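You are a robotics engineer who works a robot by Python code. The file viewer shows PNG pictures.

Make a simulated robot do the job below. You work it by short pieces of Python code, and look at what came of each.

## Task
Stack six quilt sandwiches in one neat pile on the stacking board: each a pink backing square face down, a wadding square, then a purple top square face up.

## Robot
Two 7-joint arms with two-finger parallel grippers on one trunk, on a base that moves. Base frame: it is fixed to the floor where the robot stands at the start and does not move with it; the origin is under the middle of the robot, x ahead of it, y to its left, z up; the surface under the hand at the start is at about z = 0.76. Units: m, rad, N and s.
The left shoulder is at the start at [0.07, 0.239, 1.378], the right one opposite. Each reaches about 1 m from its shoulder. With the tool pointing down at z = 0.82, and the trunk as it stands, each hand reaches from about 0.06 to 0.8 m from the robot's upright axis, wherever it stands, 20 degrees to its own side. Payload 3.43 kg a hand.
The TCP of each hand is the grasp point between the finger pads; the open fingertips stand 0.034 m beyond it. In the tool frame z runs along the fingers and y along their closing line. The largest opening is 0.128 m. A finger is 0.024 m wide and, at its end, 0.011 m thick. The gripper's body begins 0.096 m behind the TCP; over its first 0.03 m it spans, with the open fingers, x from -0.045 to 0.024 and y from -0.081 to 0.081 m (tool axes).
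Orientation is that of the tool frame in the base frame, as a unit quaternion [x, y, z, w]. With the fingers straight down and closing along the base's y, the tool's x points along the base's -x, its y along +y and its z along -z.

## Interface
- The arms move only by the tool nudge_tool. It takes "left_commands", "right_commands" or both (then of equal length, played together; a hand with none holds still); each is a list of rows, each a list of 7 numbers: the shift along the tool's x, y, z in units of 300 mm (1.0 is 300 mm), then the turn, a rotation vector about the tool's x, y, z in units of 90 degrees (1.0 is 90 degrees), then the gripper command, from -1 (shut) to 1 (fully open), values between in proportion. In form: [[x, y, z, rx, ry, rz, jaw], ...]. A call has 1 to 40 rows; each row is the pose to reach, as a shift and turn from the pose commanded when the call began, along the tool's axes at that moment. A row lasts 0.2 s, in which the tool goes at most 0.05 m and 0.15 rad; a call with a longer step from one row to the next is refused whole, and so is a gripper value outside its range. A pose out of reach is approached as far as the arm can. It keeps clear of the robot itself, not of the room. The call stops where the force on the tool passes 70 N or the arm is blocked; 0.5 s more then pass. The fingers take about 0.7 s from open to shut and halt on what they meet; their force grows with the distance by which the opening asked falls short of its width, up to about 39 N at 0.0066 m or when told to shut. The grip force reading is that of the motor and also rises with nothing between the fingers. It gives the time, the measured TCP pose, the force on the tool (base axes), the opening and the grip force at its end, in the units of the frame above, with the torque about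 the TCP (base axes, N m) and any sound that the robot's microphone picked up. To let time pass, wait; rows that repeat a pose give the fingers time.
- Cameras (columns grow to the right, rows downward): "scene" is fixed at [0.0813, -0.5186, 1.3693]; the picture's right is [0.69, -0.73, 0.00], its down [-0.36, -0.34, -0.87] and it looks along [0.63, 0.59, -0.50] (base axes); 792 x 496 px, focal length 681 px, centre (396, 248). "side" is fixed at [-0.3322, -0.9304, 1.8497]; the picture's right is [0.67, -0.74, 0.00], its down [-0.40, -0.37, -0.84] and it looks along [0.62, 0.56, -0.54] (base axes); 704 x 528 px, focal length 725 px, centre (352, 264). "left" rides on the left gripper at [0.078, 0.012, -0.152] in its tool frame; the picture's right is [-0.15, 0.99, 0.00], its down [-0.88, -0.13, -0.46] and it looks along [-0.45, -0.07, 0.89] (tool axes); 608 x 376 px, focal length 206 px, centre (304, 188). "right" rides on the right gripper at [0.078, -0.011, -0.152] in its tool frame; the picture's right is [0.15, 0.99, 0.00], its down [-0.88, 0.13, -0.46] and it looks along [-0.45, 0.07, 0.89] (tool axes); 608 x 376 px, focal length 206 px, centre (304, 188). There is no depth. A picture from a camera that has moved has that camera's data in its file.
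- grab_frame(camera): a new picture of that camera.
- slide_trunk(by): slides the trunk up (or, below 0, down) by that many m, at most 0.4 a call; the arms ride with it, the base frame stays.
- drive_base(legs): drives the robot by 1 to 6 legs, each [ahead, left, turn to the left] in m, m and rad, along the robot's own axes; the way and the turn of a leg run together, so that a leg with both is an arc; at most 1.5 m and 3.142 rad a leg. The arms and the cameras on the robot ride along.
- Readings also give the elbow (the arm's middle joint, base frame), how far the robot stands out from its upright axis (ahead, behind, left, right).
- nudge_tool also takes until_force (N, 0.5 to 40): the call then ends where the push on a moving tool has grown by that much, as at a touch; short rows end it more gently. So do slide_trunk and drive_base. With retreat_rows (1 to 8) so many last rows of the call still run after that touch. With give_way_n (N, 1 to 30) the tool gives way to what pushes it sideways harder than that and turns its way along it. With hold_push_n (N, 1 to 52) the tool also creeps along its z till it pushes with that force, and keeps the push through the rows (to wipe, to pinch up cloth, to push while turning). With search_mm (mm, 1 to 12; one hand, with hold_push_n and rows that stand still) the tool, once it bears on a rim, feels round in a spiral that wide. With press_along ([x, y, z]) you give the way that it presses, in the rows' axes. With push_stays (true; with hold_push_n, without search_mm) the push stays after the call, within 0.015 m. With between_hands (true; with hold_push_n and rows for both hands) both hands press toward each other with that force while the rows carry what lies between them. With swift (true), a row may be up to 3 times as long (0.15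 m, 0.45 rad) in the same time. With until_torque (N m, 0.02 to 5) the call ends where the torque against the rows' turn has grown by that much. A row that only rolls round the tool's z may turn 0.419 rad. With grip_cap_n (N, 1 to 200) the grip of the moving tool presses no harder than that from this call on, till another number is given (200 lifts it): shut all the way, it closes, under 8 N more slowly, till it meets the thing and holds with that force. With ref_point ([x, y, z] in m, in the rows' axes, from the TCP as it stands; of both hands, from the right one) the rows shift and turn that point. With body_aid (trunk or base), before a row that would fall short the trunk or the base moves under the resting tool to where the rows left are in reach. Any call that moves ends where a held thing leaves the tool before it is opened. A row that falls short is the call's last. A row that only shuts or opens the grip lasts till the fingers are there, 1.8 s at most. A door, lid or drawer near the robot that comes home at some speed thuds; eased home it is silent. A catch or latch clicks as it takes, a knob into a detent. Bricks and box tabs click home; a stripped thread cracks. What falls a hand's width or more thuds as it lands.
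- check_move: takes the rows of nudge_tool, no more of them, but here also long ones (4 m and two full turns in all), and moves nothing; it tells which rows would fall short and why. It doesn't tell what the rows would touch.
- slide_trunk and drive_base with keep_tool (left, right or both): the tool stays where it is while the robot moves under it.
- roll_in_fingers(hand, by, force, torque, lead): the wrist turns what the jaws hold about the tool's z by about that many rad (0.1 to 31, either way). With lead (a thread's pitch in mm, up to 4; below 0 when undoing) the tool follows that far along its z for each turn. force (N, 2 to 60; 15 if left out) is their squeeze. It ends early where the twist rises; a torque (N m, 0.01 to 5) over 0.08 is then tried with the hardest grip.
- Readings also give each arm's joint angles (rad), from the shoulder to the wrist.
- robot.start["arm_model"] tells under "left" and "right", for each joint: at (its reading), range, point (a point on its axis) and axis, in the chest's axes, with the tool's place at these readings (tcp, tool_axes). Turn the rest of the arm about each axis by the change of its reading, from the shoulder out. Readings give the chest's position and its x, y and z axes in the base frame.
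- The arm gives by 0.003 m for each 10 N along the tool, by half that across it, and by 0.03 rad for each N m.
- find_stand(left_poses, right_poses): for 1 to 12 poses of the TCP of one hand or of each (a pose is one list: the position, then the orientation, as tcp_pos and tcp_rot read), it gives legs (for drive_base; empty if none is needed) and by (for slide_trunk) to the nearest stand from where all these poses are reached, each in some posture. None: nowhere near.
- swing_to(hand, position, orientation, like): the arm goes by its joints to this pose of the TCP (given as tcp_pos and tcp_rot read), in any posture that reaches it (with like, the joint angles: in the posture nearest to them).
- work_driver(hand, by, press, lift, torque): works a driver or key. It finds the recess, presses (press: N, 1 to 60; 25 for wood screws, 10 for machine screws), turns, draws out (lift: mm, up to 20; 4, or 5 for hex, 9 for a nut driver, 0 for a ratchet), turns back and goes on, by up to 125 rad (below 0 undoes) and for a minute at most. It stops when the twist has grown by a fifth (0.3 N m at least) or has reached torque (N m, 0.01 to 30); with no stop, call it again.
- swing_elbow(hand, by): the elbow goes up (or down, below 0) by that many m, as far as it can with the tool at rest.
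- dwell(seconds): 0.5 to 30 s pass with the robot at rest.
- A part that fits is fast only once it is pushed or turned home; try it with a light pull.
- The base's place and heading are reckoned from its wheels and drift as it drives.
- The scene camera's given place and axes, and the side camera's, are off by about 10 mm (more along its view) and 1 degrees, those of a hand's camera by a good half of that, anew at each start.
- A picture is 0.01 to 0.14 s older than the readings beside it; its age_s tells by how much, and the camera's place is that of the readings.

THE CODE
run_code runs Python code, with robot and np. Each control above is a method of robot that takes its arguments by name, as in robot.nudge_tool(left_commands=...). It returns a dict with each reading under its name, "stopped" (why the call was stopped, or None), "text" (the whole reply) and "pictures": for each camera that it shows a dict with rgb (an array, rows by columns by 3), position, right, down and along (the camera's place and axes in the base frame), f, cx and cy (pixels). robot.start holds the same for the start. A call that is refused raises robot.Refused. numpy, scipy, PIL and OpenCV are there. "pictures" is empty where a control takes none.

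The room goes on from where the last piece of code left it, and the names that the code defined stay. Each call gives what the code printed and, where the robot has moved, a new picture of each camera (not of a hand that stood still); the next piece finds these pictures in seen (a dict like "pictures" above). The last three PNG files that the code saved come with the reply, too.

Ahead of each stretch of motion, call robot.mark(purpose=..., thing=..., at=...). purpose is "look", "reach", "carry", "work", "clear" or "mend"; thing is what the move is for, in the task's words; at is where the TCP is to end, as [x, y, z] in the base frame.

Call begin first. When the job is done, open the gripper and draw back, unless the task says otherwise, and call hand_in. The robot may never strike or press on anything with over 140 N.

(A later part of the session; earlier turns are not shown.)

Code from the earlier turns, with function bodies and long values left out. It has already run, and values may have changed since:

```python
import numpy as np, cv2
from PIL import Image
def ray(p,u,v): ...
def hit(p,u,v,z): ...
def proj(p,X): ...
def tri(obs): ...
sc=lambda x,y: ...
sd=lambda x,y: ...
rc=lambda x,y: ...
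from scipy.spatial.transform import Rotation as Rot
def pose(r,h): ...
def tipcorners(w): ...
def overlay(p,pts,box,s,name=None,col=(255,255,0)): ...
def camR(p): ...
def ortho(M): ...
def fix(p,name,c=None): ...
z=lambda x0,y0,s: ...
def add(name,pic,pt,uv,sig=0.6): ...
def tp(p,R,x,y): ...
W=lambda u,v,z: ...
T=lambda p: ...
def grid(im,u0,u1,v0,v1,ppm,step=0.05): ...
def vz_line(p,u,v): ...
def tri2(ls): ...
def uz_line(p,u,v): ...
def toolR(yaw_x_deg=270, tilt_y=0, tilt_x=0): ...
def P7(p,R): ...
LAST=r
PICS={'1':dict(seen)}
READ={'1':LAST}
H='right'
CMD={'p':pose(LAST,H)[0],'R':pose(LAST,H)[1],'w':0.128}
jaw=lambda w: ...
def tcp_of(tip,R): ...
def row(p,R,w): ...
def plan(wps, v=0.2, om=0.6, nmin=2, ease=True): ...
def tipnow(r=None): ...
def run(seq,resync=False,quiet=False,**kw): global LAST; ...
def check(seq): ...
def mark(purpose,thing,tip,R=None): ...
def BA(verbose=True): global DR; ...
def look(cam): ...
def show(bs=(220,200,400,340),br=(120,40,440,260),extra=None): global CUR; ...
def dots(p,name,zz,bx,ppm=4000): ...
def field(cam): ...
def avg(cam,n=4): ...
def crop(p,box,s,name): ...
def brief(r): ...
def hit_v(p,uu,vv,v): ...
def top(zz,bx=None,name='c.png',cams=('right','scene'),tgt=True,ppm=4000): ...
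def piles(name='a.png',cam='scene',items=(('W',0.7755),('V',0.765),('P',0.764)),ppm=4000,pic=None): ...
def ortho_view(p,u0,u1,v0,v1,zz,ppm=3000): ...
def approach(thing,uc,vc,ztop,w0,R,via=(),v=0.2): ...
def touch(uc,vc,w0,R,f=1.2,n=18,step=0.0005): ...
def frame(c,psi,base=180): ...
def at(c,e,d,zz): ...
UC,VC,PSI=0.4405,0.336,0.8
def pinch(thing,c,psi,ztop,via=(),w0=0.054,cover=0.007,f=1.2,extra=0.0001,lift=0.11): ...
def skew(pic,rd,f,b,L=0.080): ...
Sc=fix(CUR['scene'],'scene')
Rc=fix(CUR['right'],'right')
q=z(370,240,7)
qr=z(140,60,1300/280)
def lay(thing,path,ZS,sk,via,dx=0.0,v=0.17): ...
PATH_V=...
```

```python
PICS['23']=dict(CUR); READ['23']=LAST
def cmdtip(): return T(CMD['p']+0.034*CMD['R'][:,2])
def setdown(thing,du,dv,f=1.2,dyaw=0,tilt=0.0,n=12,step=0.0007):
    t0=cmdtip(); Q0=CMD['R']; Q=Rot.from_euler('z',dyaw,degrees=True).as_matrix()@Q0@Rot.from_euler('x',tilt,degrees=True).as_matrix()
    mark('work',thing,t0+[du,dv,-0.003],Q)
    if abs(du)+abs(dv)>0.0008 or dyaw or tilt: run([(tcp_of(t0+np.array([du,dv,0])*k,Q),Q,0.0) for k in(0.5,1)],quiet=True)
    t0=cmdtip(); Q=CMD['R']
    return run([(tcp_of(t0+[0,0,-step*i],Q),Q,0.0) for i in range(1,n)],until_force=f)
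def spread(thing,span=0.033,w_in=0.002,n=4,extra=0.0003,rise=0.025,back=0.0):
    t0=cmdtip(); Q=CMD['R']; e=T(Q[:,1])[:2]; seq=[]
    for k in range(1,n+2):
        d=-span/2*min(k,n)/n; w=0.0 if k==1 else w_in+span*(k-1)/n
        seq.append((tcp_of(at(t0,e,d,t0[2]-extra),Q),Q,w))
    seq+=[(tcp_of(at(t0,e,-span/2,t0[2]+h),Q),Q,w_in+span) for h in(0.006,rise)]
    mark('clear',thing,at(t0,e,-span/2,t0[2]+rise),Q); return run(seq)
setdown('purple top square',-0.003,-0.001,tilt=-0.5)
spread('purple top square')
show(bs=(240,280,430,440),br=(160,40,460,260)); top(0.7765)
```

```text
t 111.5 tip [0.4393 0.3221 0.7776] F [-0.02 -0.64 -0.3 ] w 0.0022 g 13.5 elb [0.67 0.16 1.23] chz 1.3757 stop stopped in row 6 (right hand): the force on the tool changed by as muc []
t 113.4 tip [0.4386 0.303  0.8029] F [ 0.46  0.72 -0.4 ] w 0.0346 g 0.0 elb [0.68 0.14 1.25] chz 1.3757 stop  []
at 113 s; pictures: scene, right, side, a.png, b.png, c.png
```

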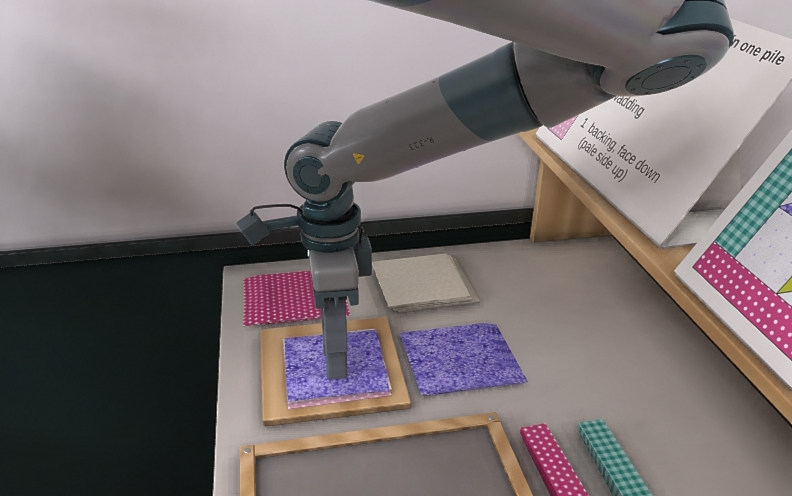

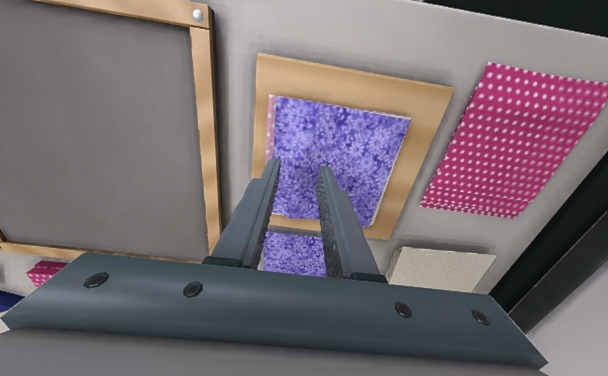

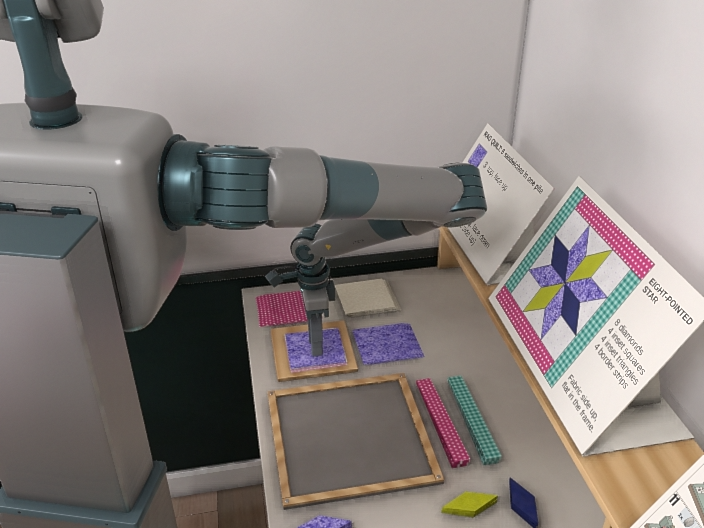

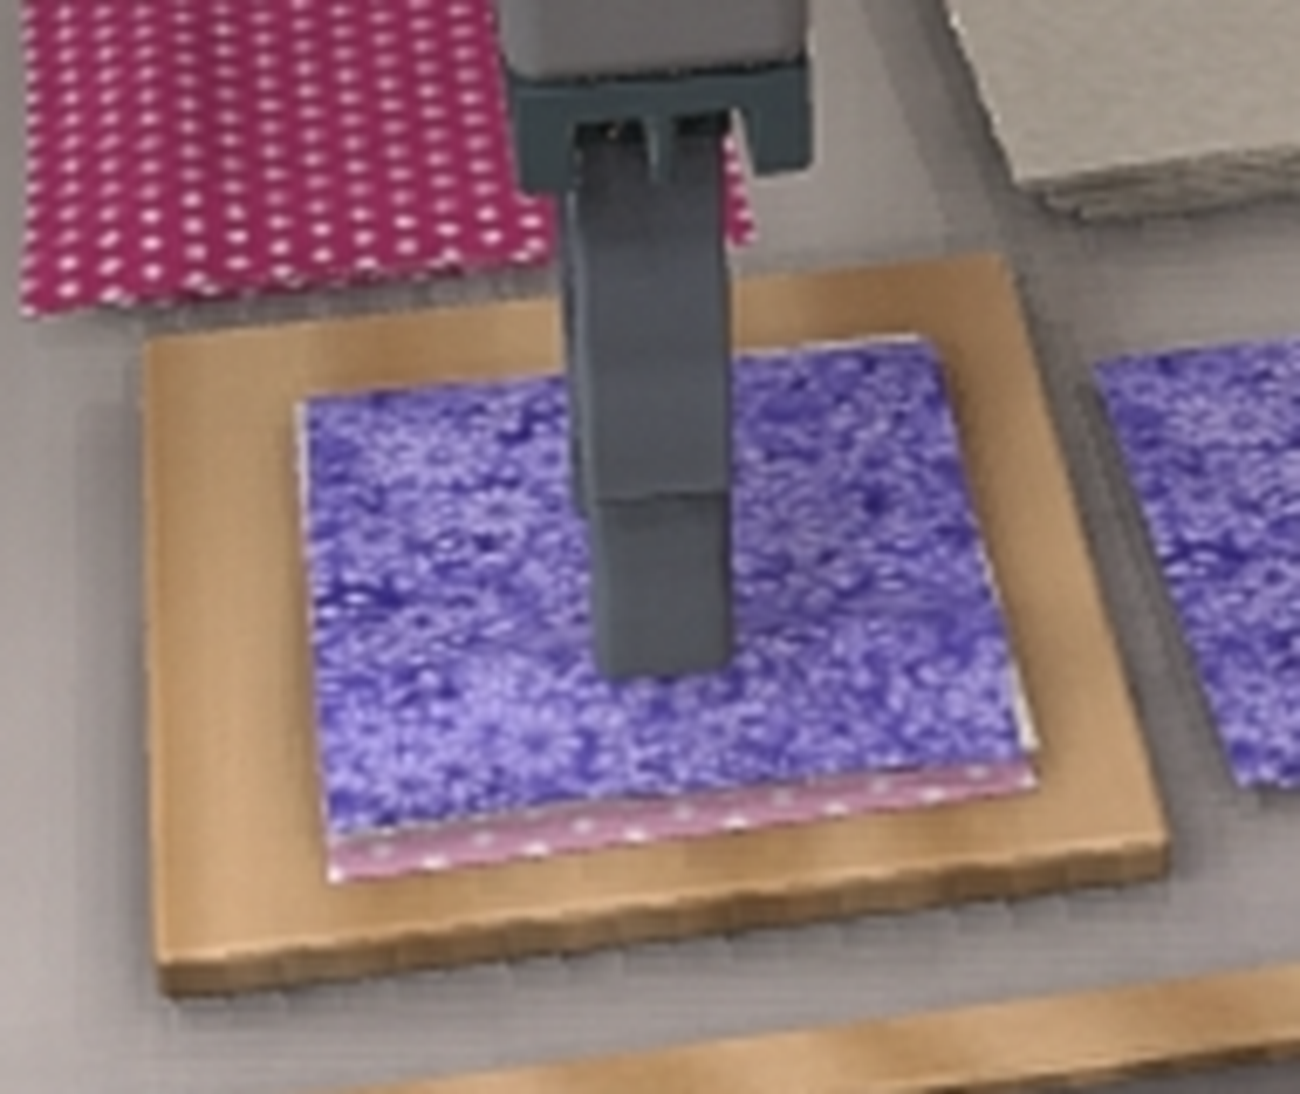

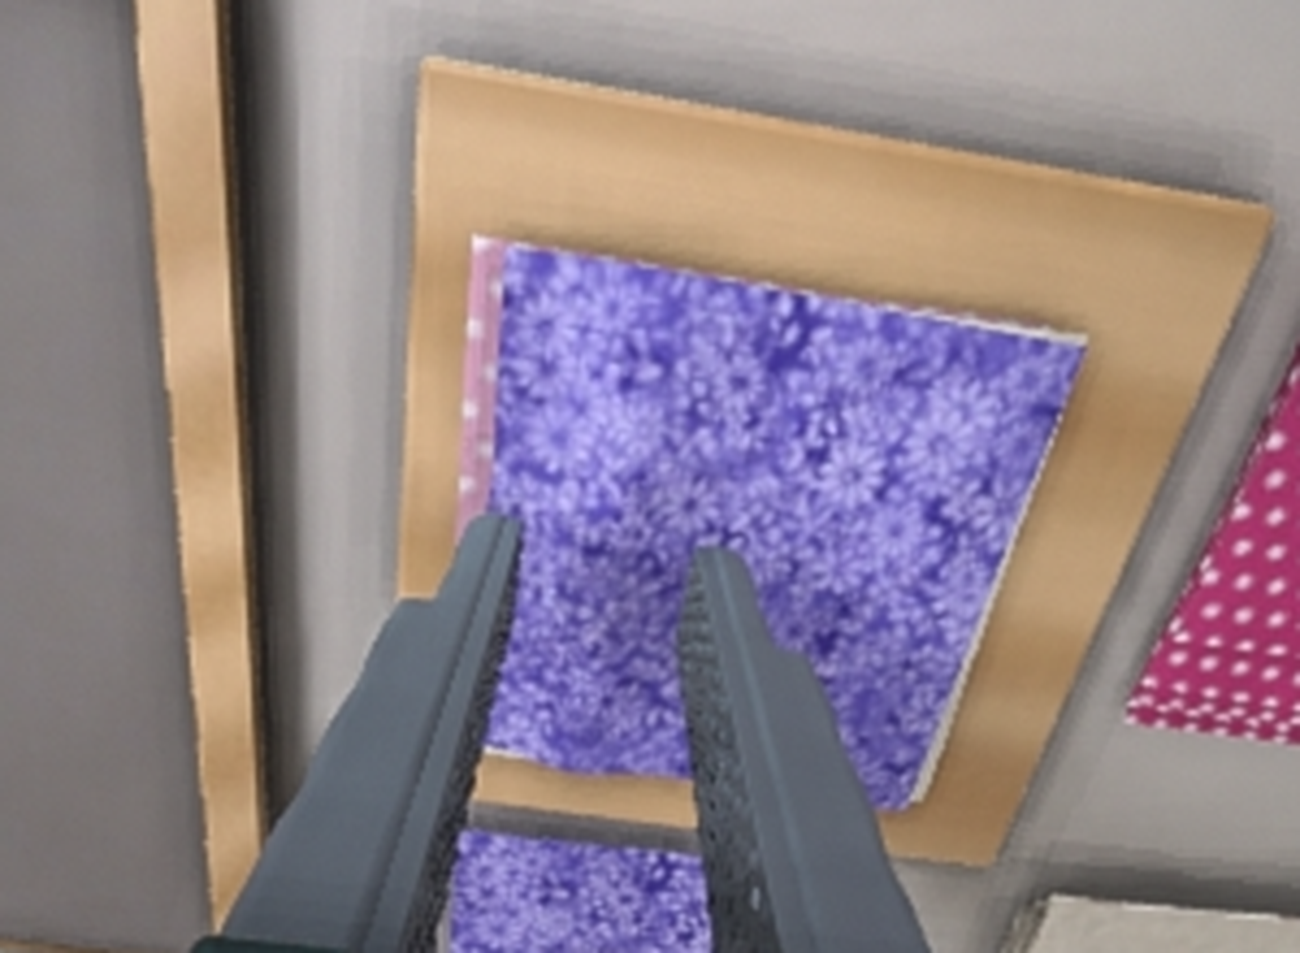

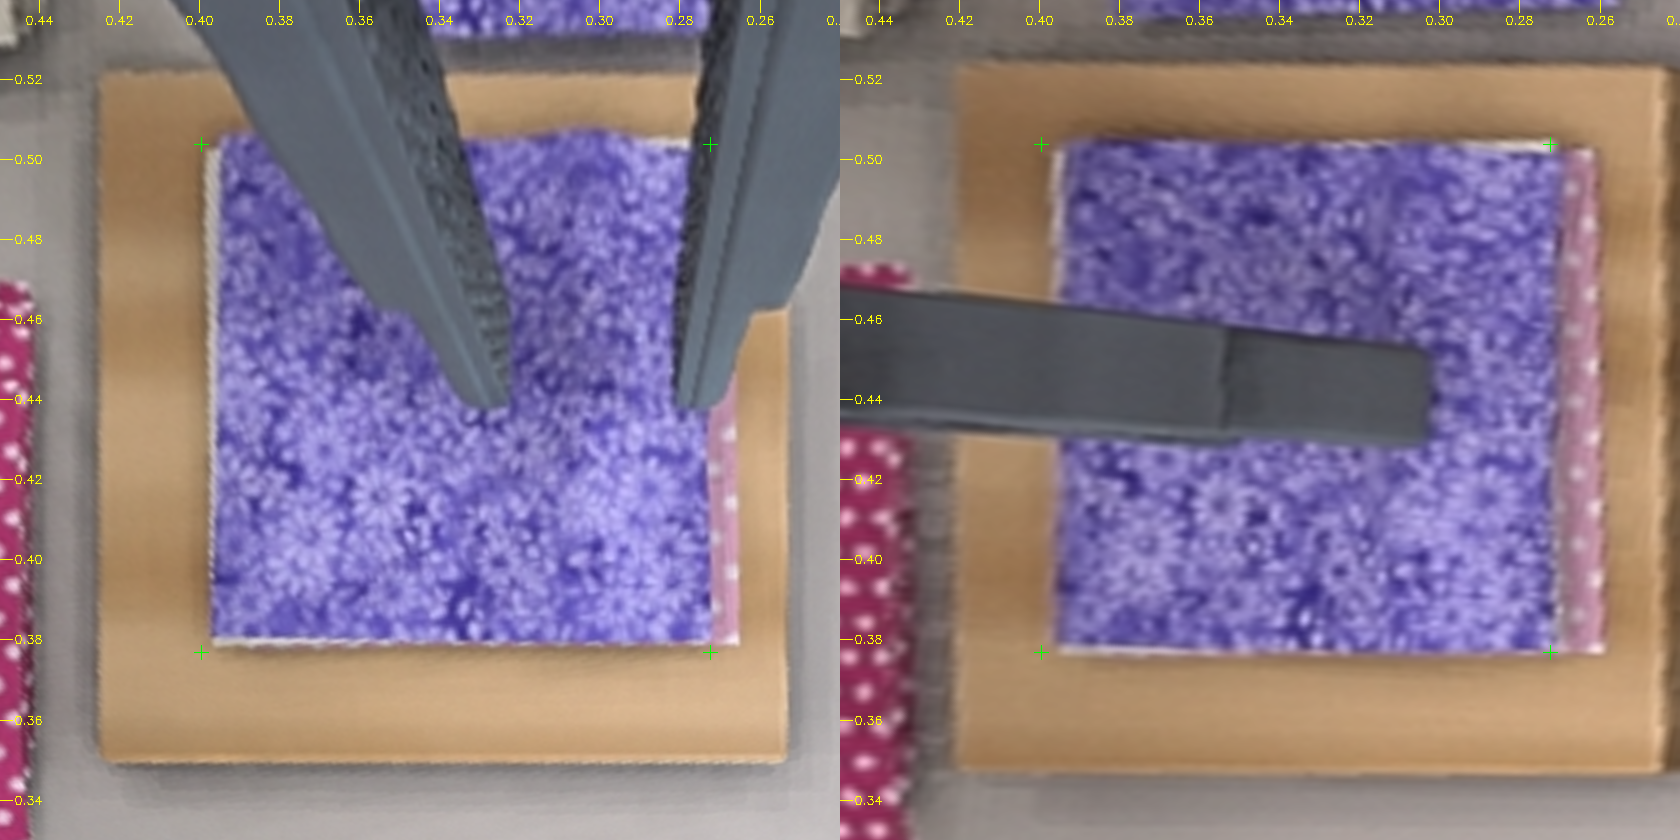

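```python
PICS['24']=dict(CUR); READ['24']=LAST
UC,VC,PSI=0.441,0.3325,0.3
def pinch(thing,c,psi,ztop,via=(),w0=0.054,cover=0.007,f=1.2,extra=0.0001,lift=0.11,shift=0.025):
    R,e,ex=frame(c,psi); t=at(c,e,-0.0635+cover+w0/2,ztop)
    mark('reach',thing,t,R)
    seq=plan([(p,R,w0) for p in via]+[((t[0],t[1],ztop+0.011),R,w0),((t[0],t[1],ztop+0.0025),R,w0)],v=0.2)
    txt=check(seq)
    if 'every row' not in txt: print(txt); raise RuntimeError('reach')
    run(seq)
    err=np.array(t[:2])-tipnow()[:2]; err=np.clip(err,-0.003,0.003); t0=cmdtip()
    r=run([(tcp_of(t0+[*(err*min(i,3)/3),-0.0006*i],R),R,w0) for i in range(1,15)],until_force=f)
    if not r['stopped']: print('NO TOUCH'); return False
    READ['touch']=r
    mark('work',thing,tipnow(),R)
    p=CMD['p']+extra*CMD['R'][:,2]
    r=run([(p,CMD['R'],w) for w in (w0-0.008,w0-0.016,w0-0.025,w0-0.034,0.010,0.0)])
    if r['right_width']<0.001: print('EMPTY'); return False
    t0=tipnow(); mark('carry',thing,at(t0,e,shift,t0[2]+lift),R)
    run(plan([(at(t0,e,0.003,t0[2]+0.035),R,0.0),(at(t0,e,shift,t0[2]+lift),R,0.0)],v=0.14))
    return True
ok=pinch('pink backing square',(0.384,0.5205),0.0,0.765,via=[(0.405,0.43,0.803)],lift=0.115,shift=0.015)
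show(bs=(220,170,400,340),br=(140,60,420,260))
```

```text
t 115.3 tip [0.3844 0.4884 0.7679] F [ 0.92 -0.06  0.2 ] w 0.0538 g 0.0 elb [0.58 0.27 1.21] chz 1.3774 stop  []
t 117.2 tip [0.3837 0.4922 0.7655] F [-0.9  0.2  1.7] w 0.0538 g 0.0 elb [0.58 0.27 1.21] chz 1.3761 stop stopped in row 7 (right hand): the force on the tool changed by as muc []
t 119.9 tip [0.3836 0.4922 0.7655] F [-0.88 -0.16  0.1 ] w 0.0025 g 23.5 elb [0.58 0.27 1.21] chz 1.3761 stop  []
t 121.5 tip [0.3818 0.5077 0.8794] F [-0.2 -0.4  1.1] w 0.0025 g 23.8 elb [0.6  0.28 1.27] chz 1.3761 stop  []
at 122 s; pictures: scene, right, side, a.png, b.png
```

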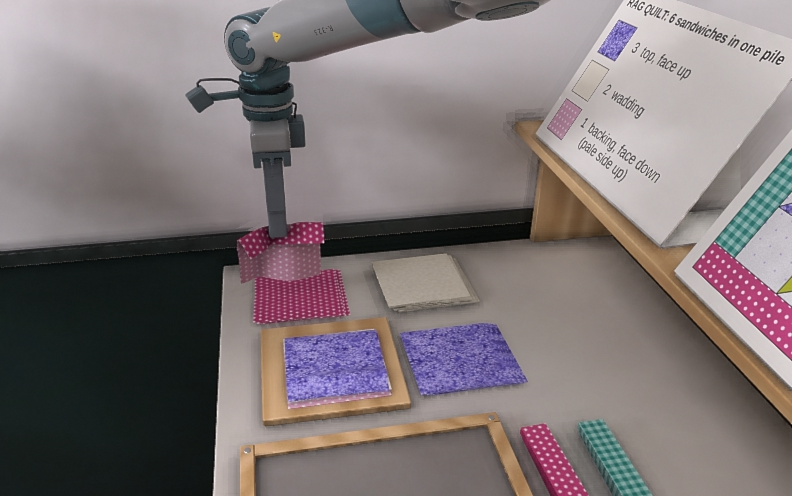

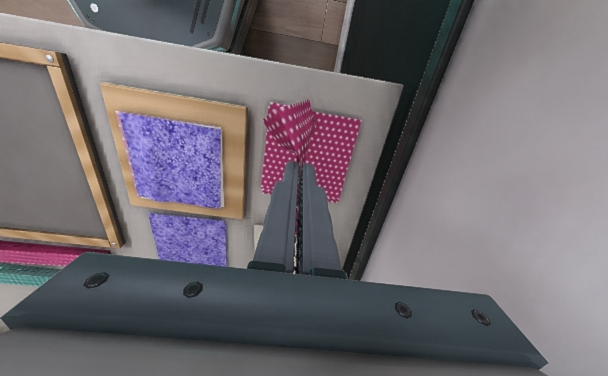

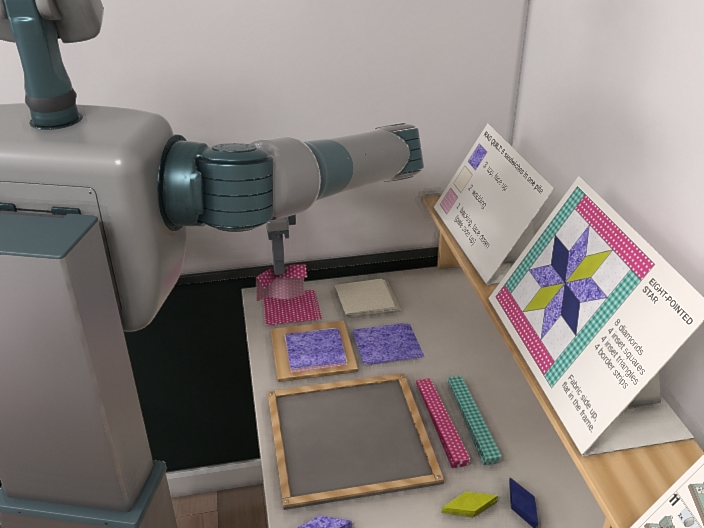

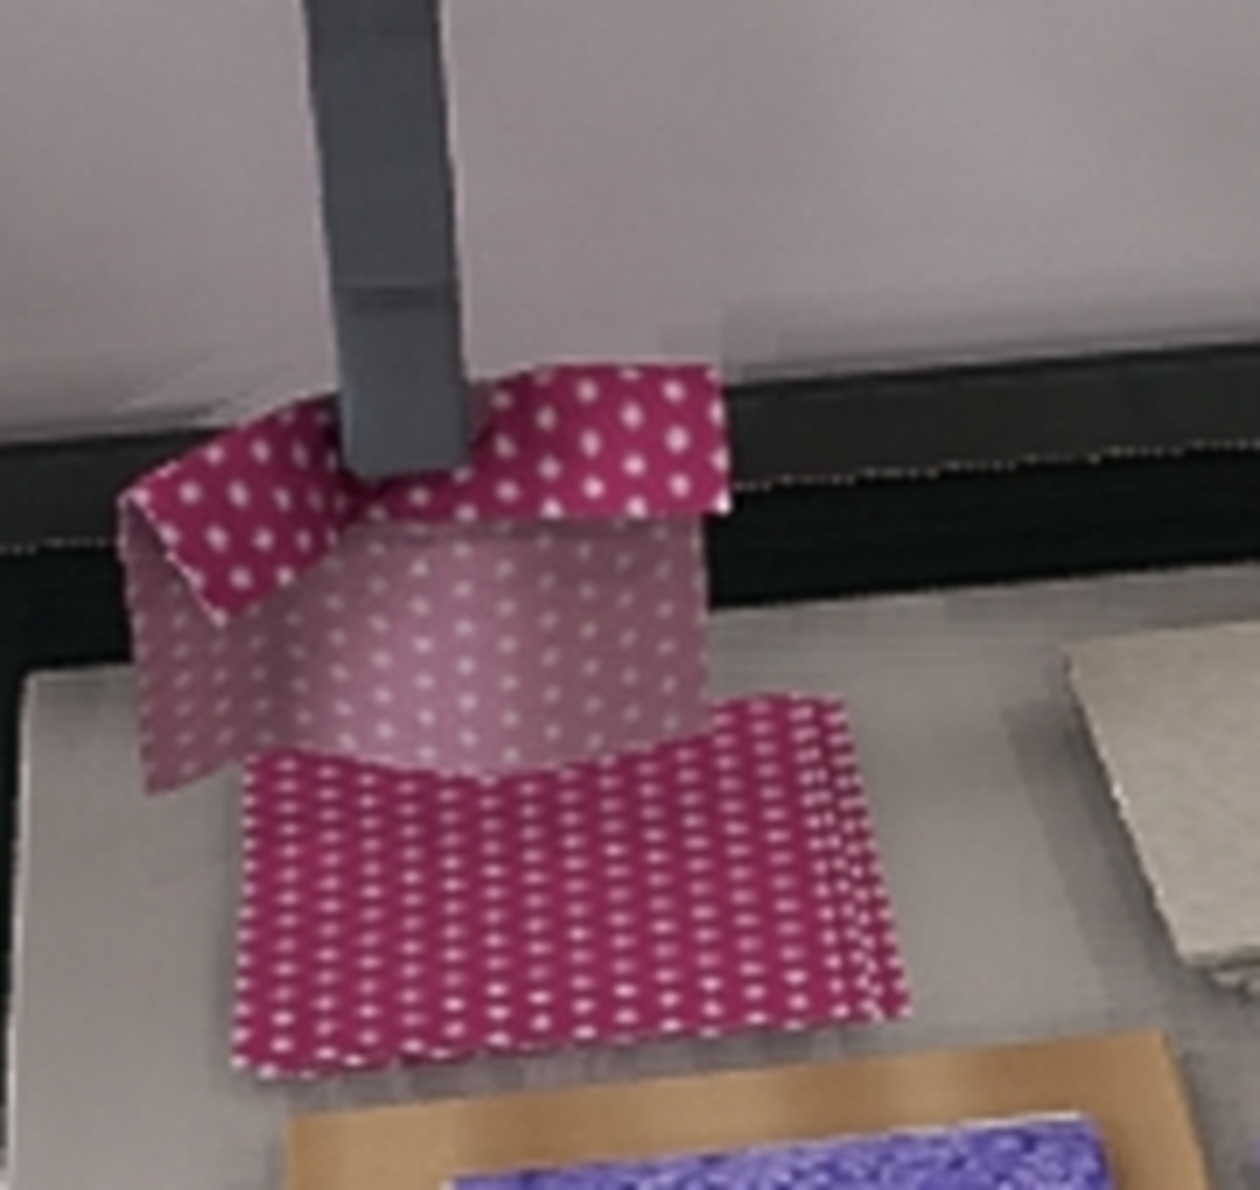

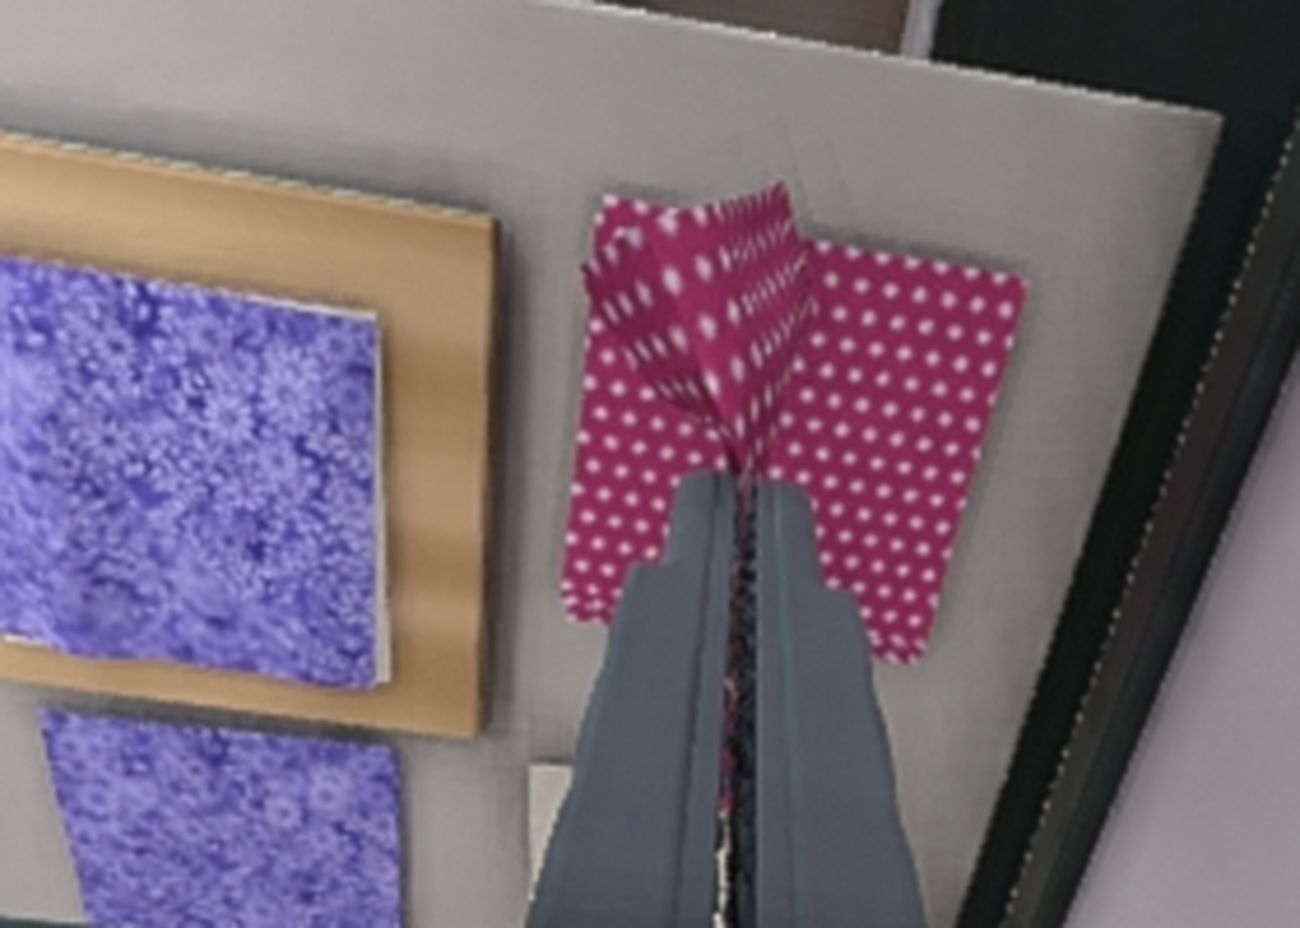

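```python
PICS['25']=dict(CUR); READ['25']=LAST
q=z(220,170,7); skew(CUR['scene'],LAST,q(147,795),q(712,735),0.081)
def lay(thing,path,ZS,sk,via,dx=0.0,v=0.17,dv=0.0):
    CMD['p'],CMD['R']=pose(LAST,H)
    yaw=180+PSI-sk; e=T(toolR(180+PSI)[:,1])[:2]; C=(UC+dx,VC+dv)
    P_=[(at(C,e,d,ZS+h),toolR(yaw,tilt_x=tl),0.0) for d,h,tl in path]
    seq=plan([(p,toolR(yaw,tilt_x=path[0][2]/2),0.0) for p in via]+P_[:2],v=v)+[(tcp_of(t,R),R,w) for t,R,w in P_[2:]]
    txt=check(seq)
    if 'every row' not in txt: print(txt); raise RuntimeError('reach')
    mark('carry',thing,P_[-1][0],P_[-1][1]); r=run(seq); print('aim',np.round(P_[-1][0],4)); return r
PATH_P=[(-0.0555,0.104,20),(-0.0575,0.081,20),(-0.0505,0.066,20),(-0.0325,0.045,20),(-0.0105,0.023,20),(0.0055,0.012,20),(0.0165,0.010,20)]
ZS=0.7785
r=lay('pink backing square',PATH_P,ZS,0.0,via=[(0.42,0.39,0.893)])
show(bs=(240,280,430,440),br=(160,40,460,260)); top(0.7785)
```

```text
tool frame corners [[ 0.0601  0.0011  0.081 ]
 [-0.0591  0.0042  0.0809]] width 0.1192 mid x 0.0005 skew deg 0.4
t 125.7 tip [0.4433 0.3462 0.7893] F [ 0.16 -1.38 -0.4 ] w 0.0025 g 23.1 elb [0.63 0.23 1.23] chz 1.3759 stop  []
aim [0.4409 0.349  0.7885]
at 126 s; pictures: scene, right, side, a.png, b.png, c.png
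```

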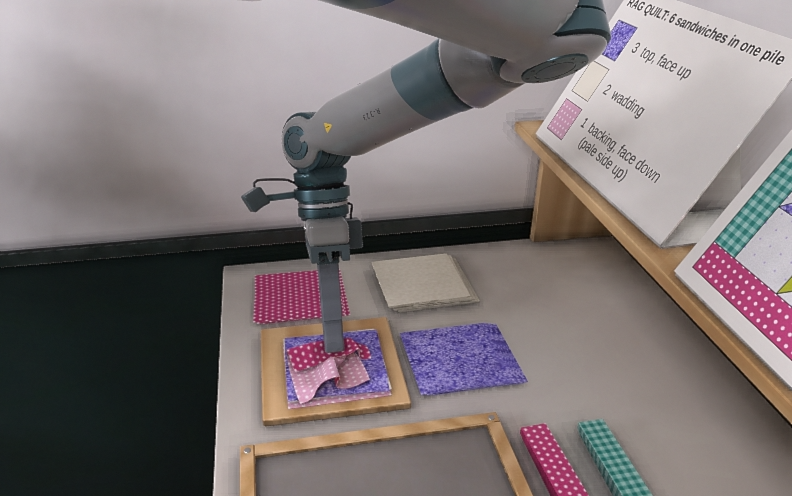

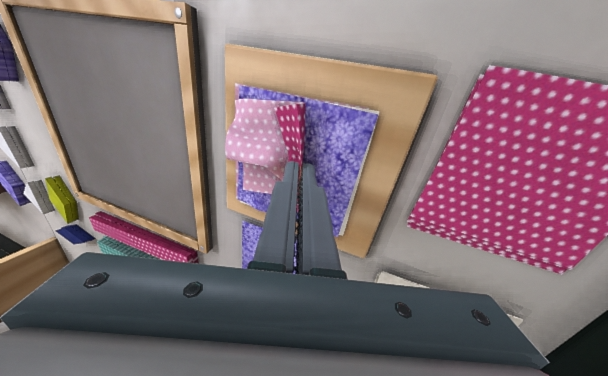

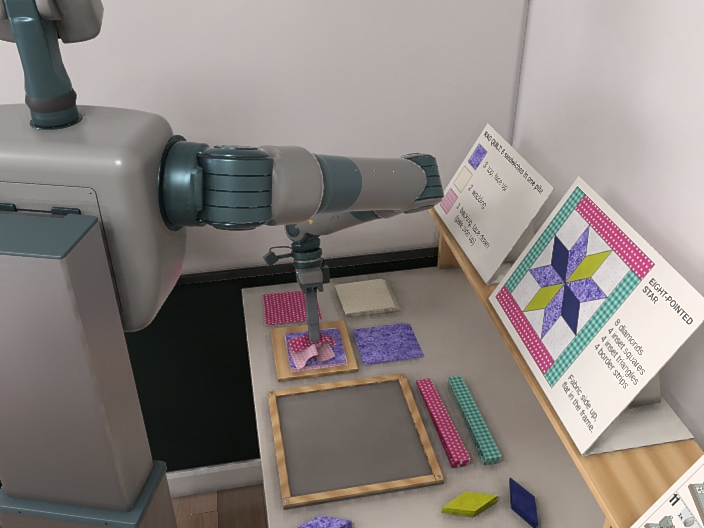

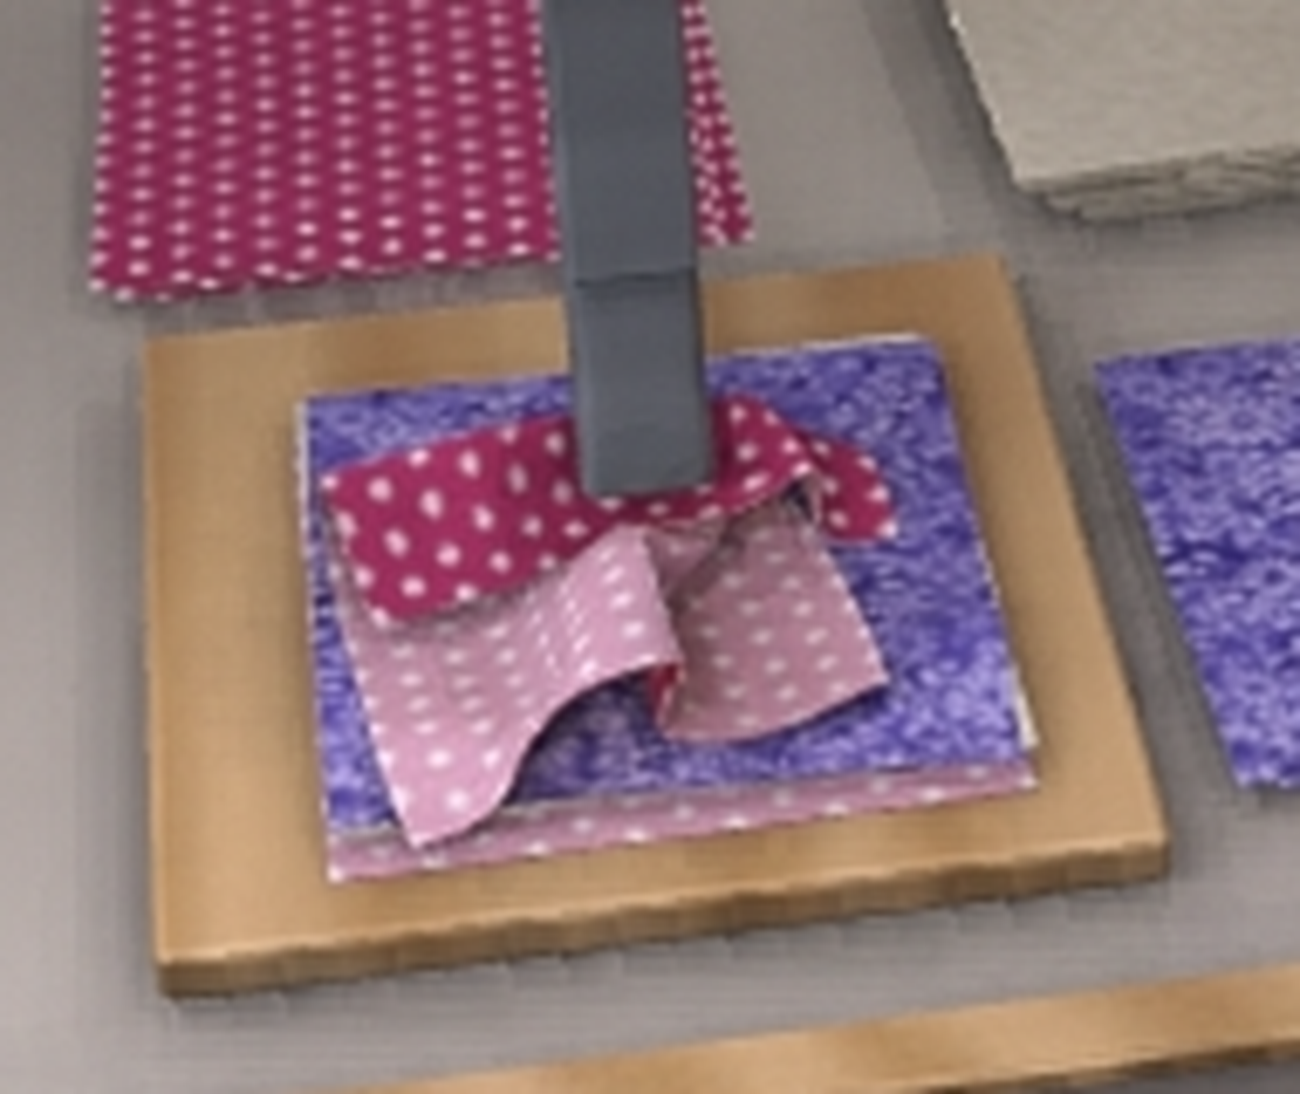

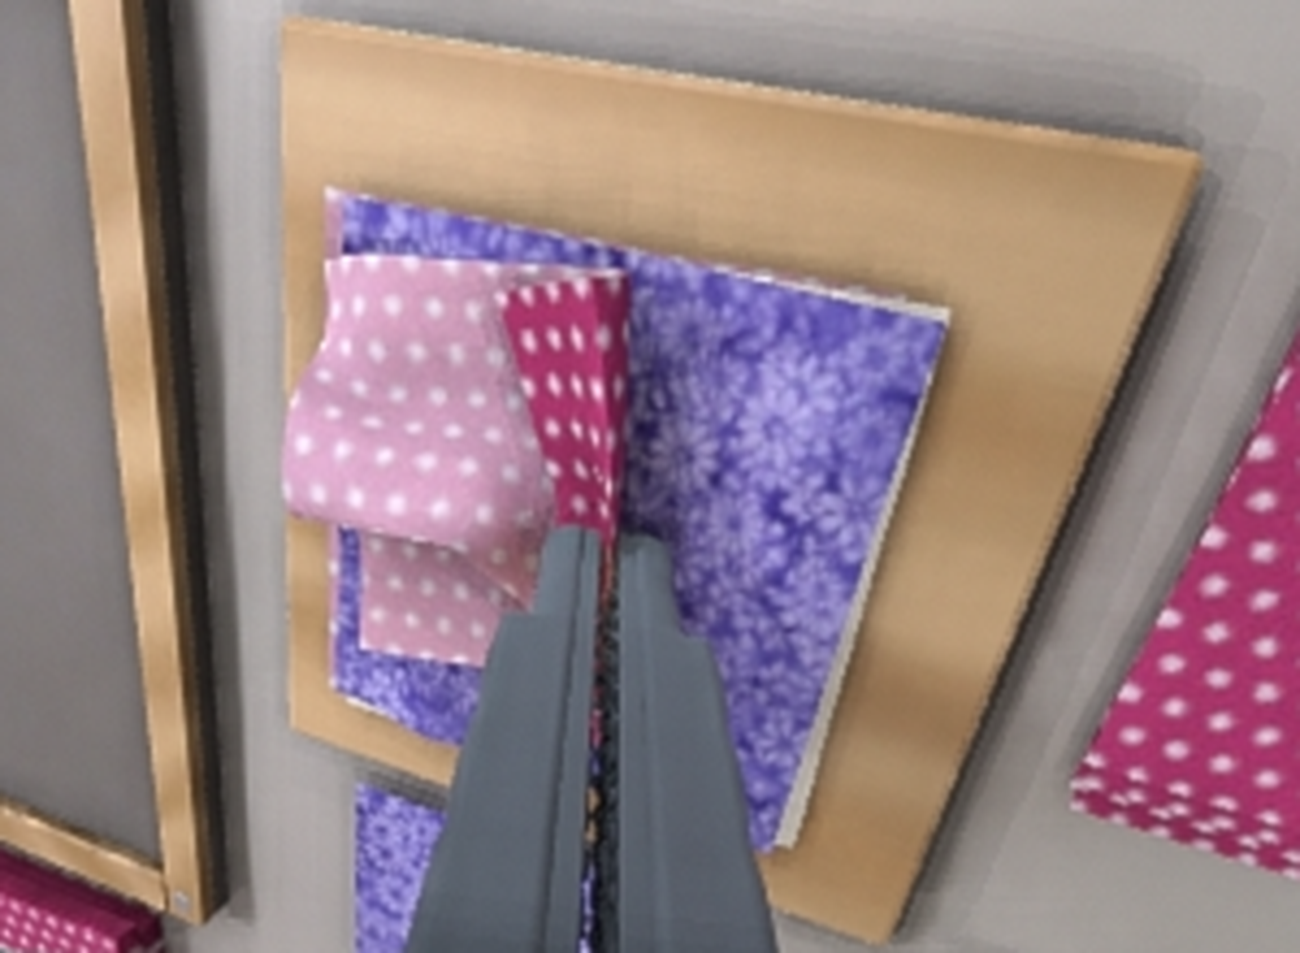

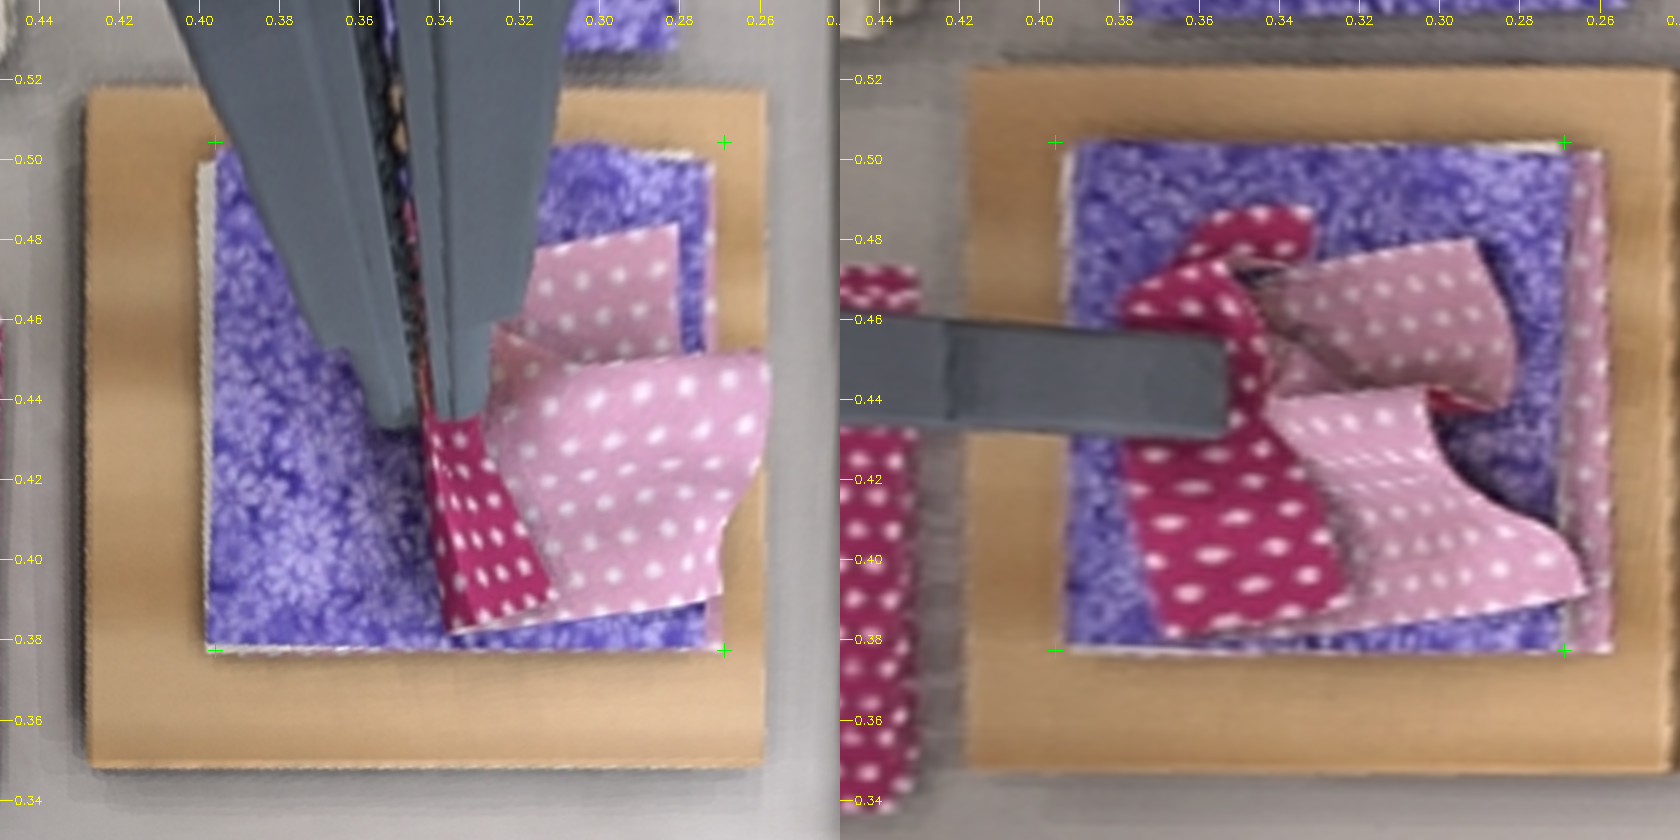

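```python
PICS['26']=dict(CUR); READ['26']=LAST
R=toolR(180+PSI)
mark('mend','pink backing square',(UC,0.30,ZS+0.115),R)
r=run(plan([((UC,0.335,ZS+0.04),toolR(180+PSI,tilt_x=16),0.0),((UC,0.305,ZS+0.085),toolR(180+PSI,tilt_x=8),0.0),((UC,0.30,ZS+0.115),R,0.0)],v=0.12))
show(bs=(250,260,430,430),br=(160,40,460,260),extra=(255,270,375,390))
```

```text
t 127.6 tip [0.4428 0.3002 0.8958] F [-0.12 -0.34 -0.1 ] w 0.0025 g 23.7 elb [0.7  0.12 1.29] chz 1.3733 stop  []
at 128 s; pictures: scene, right, side, a.png, b.png, c.png
```

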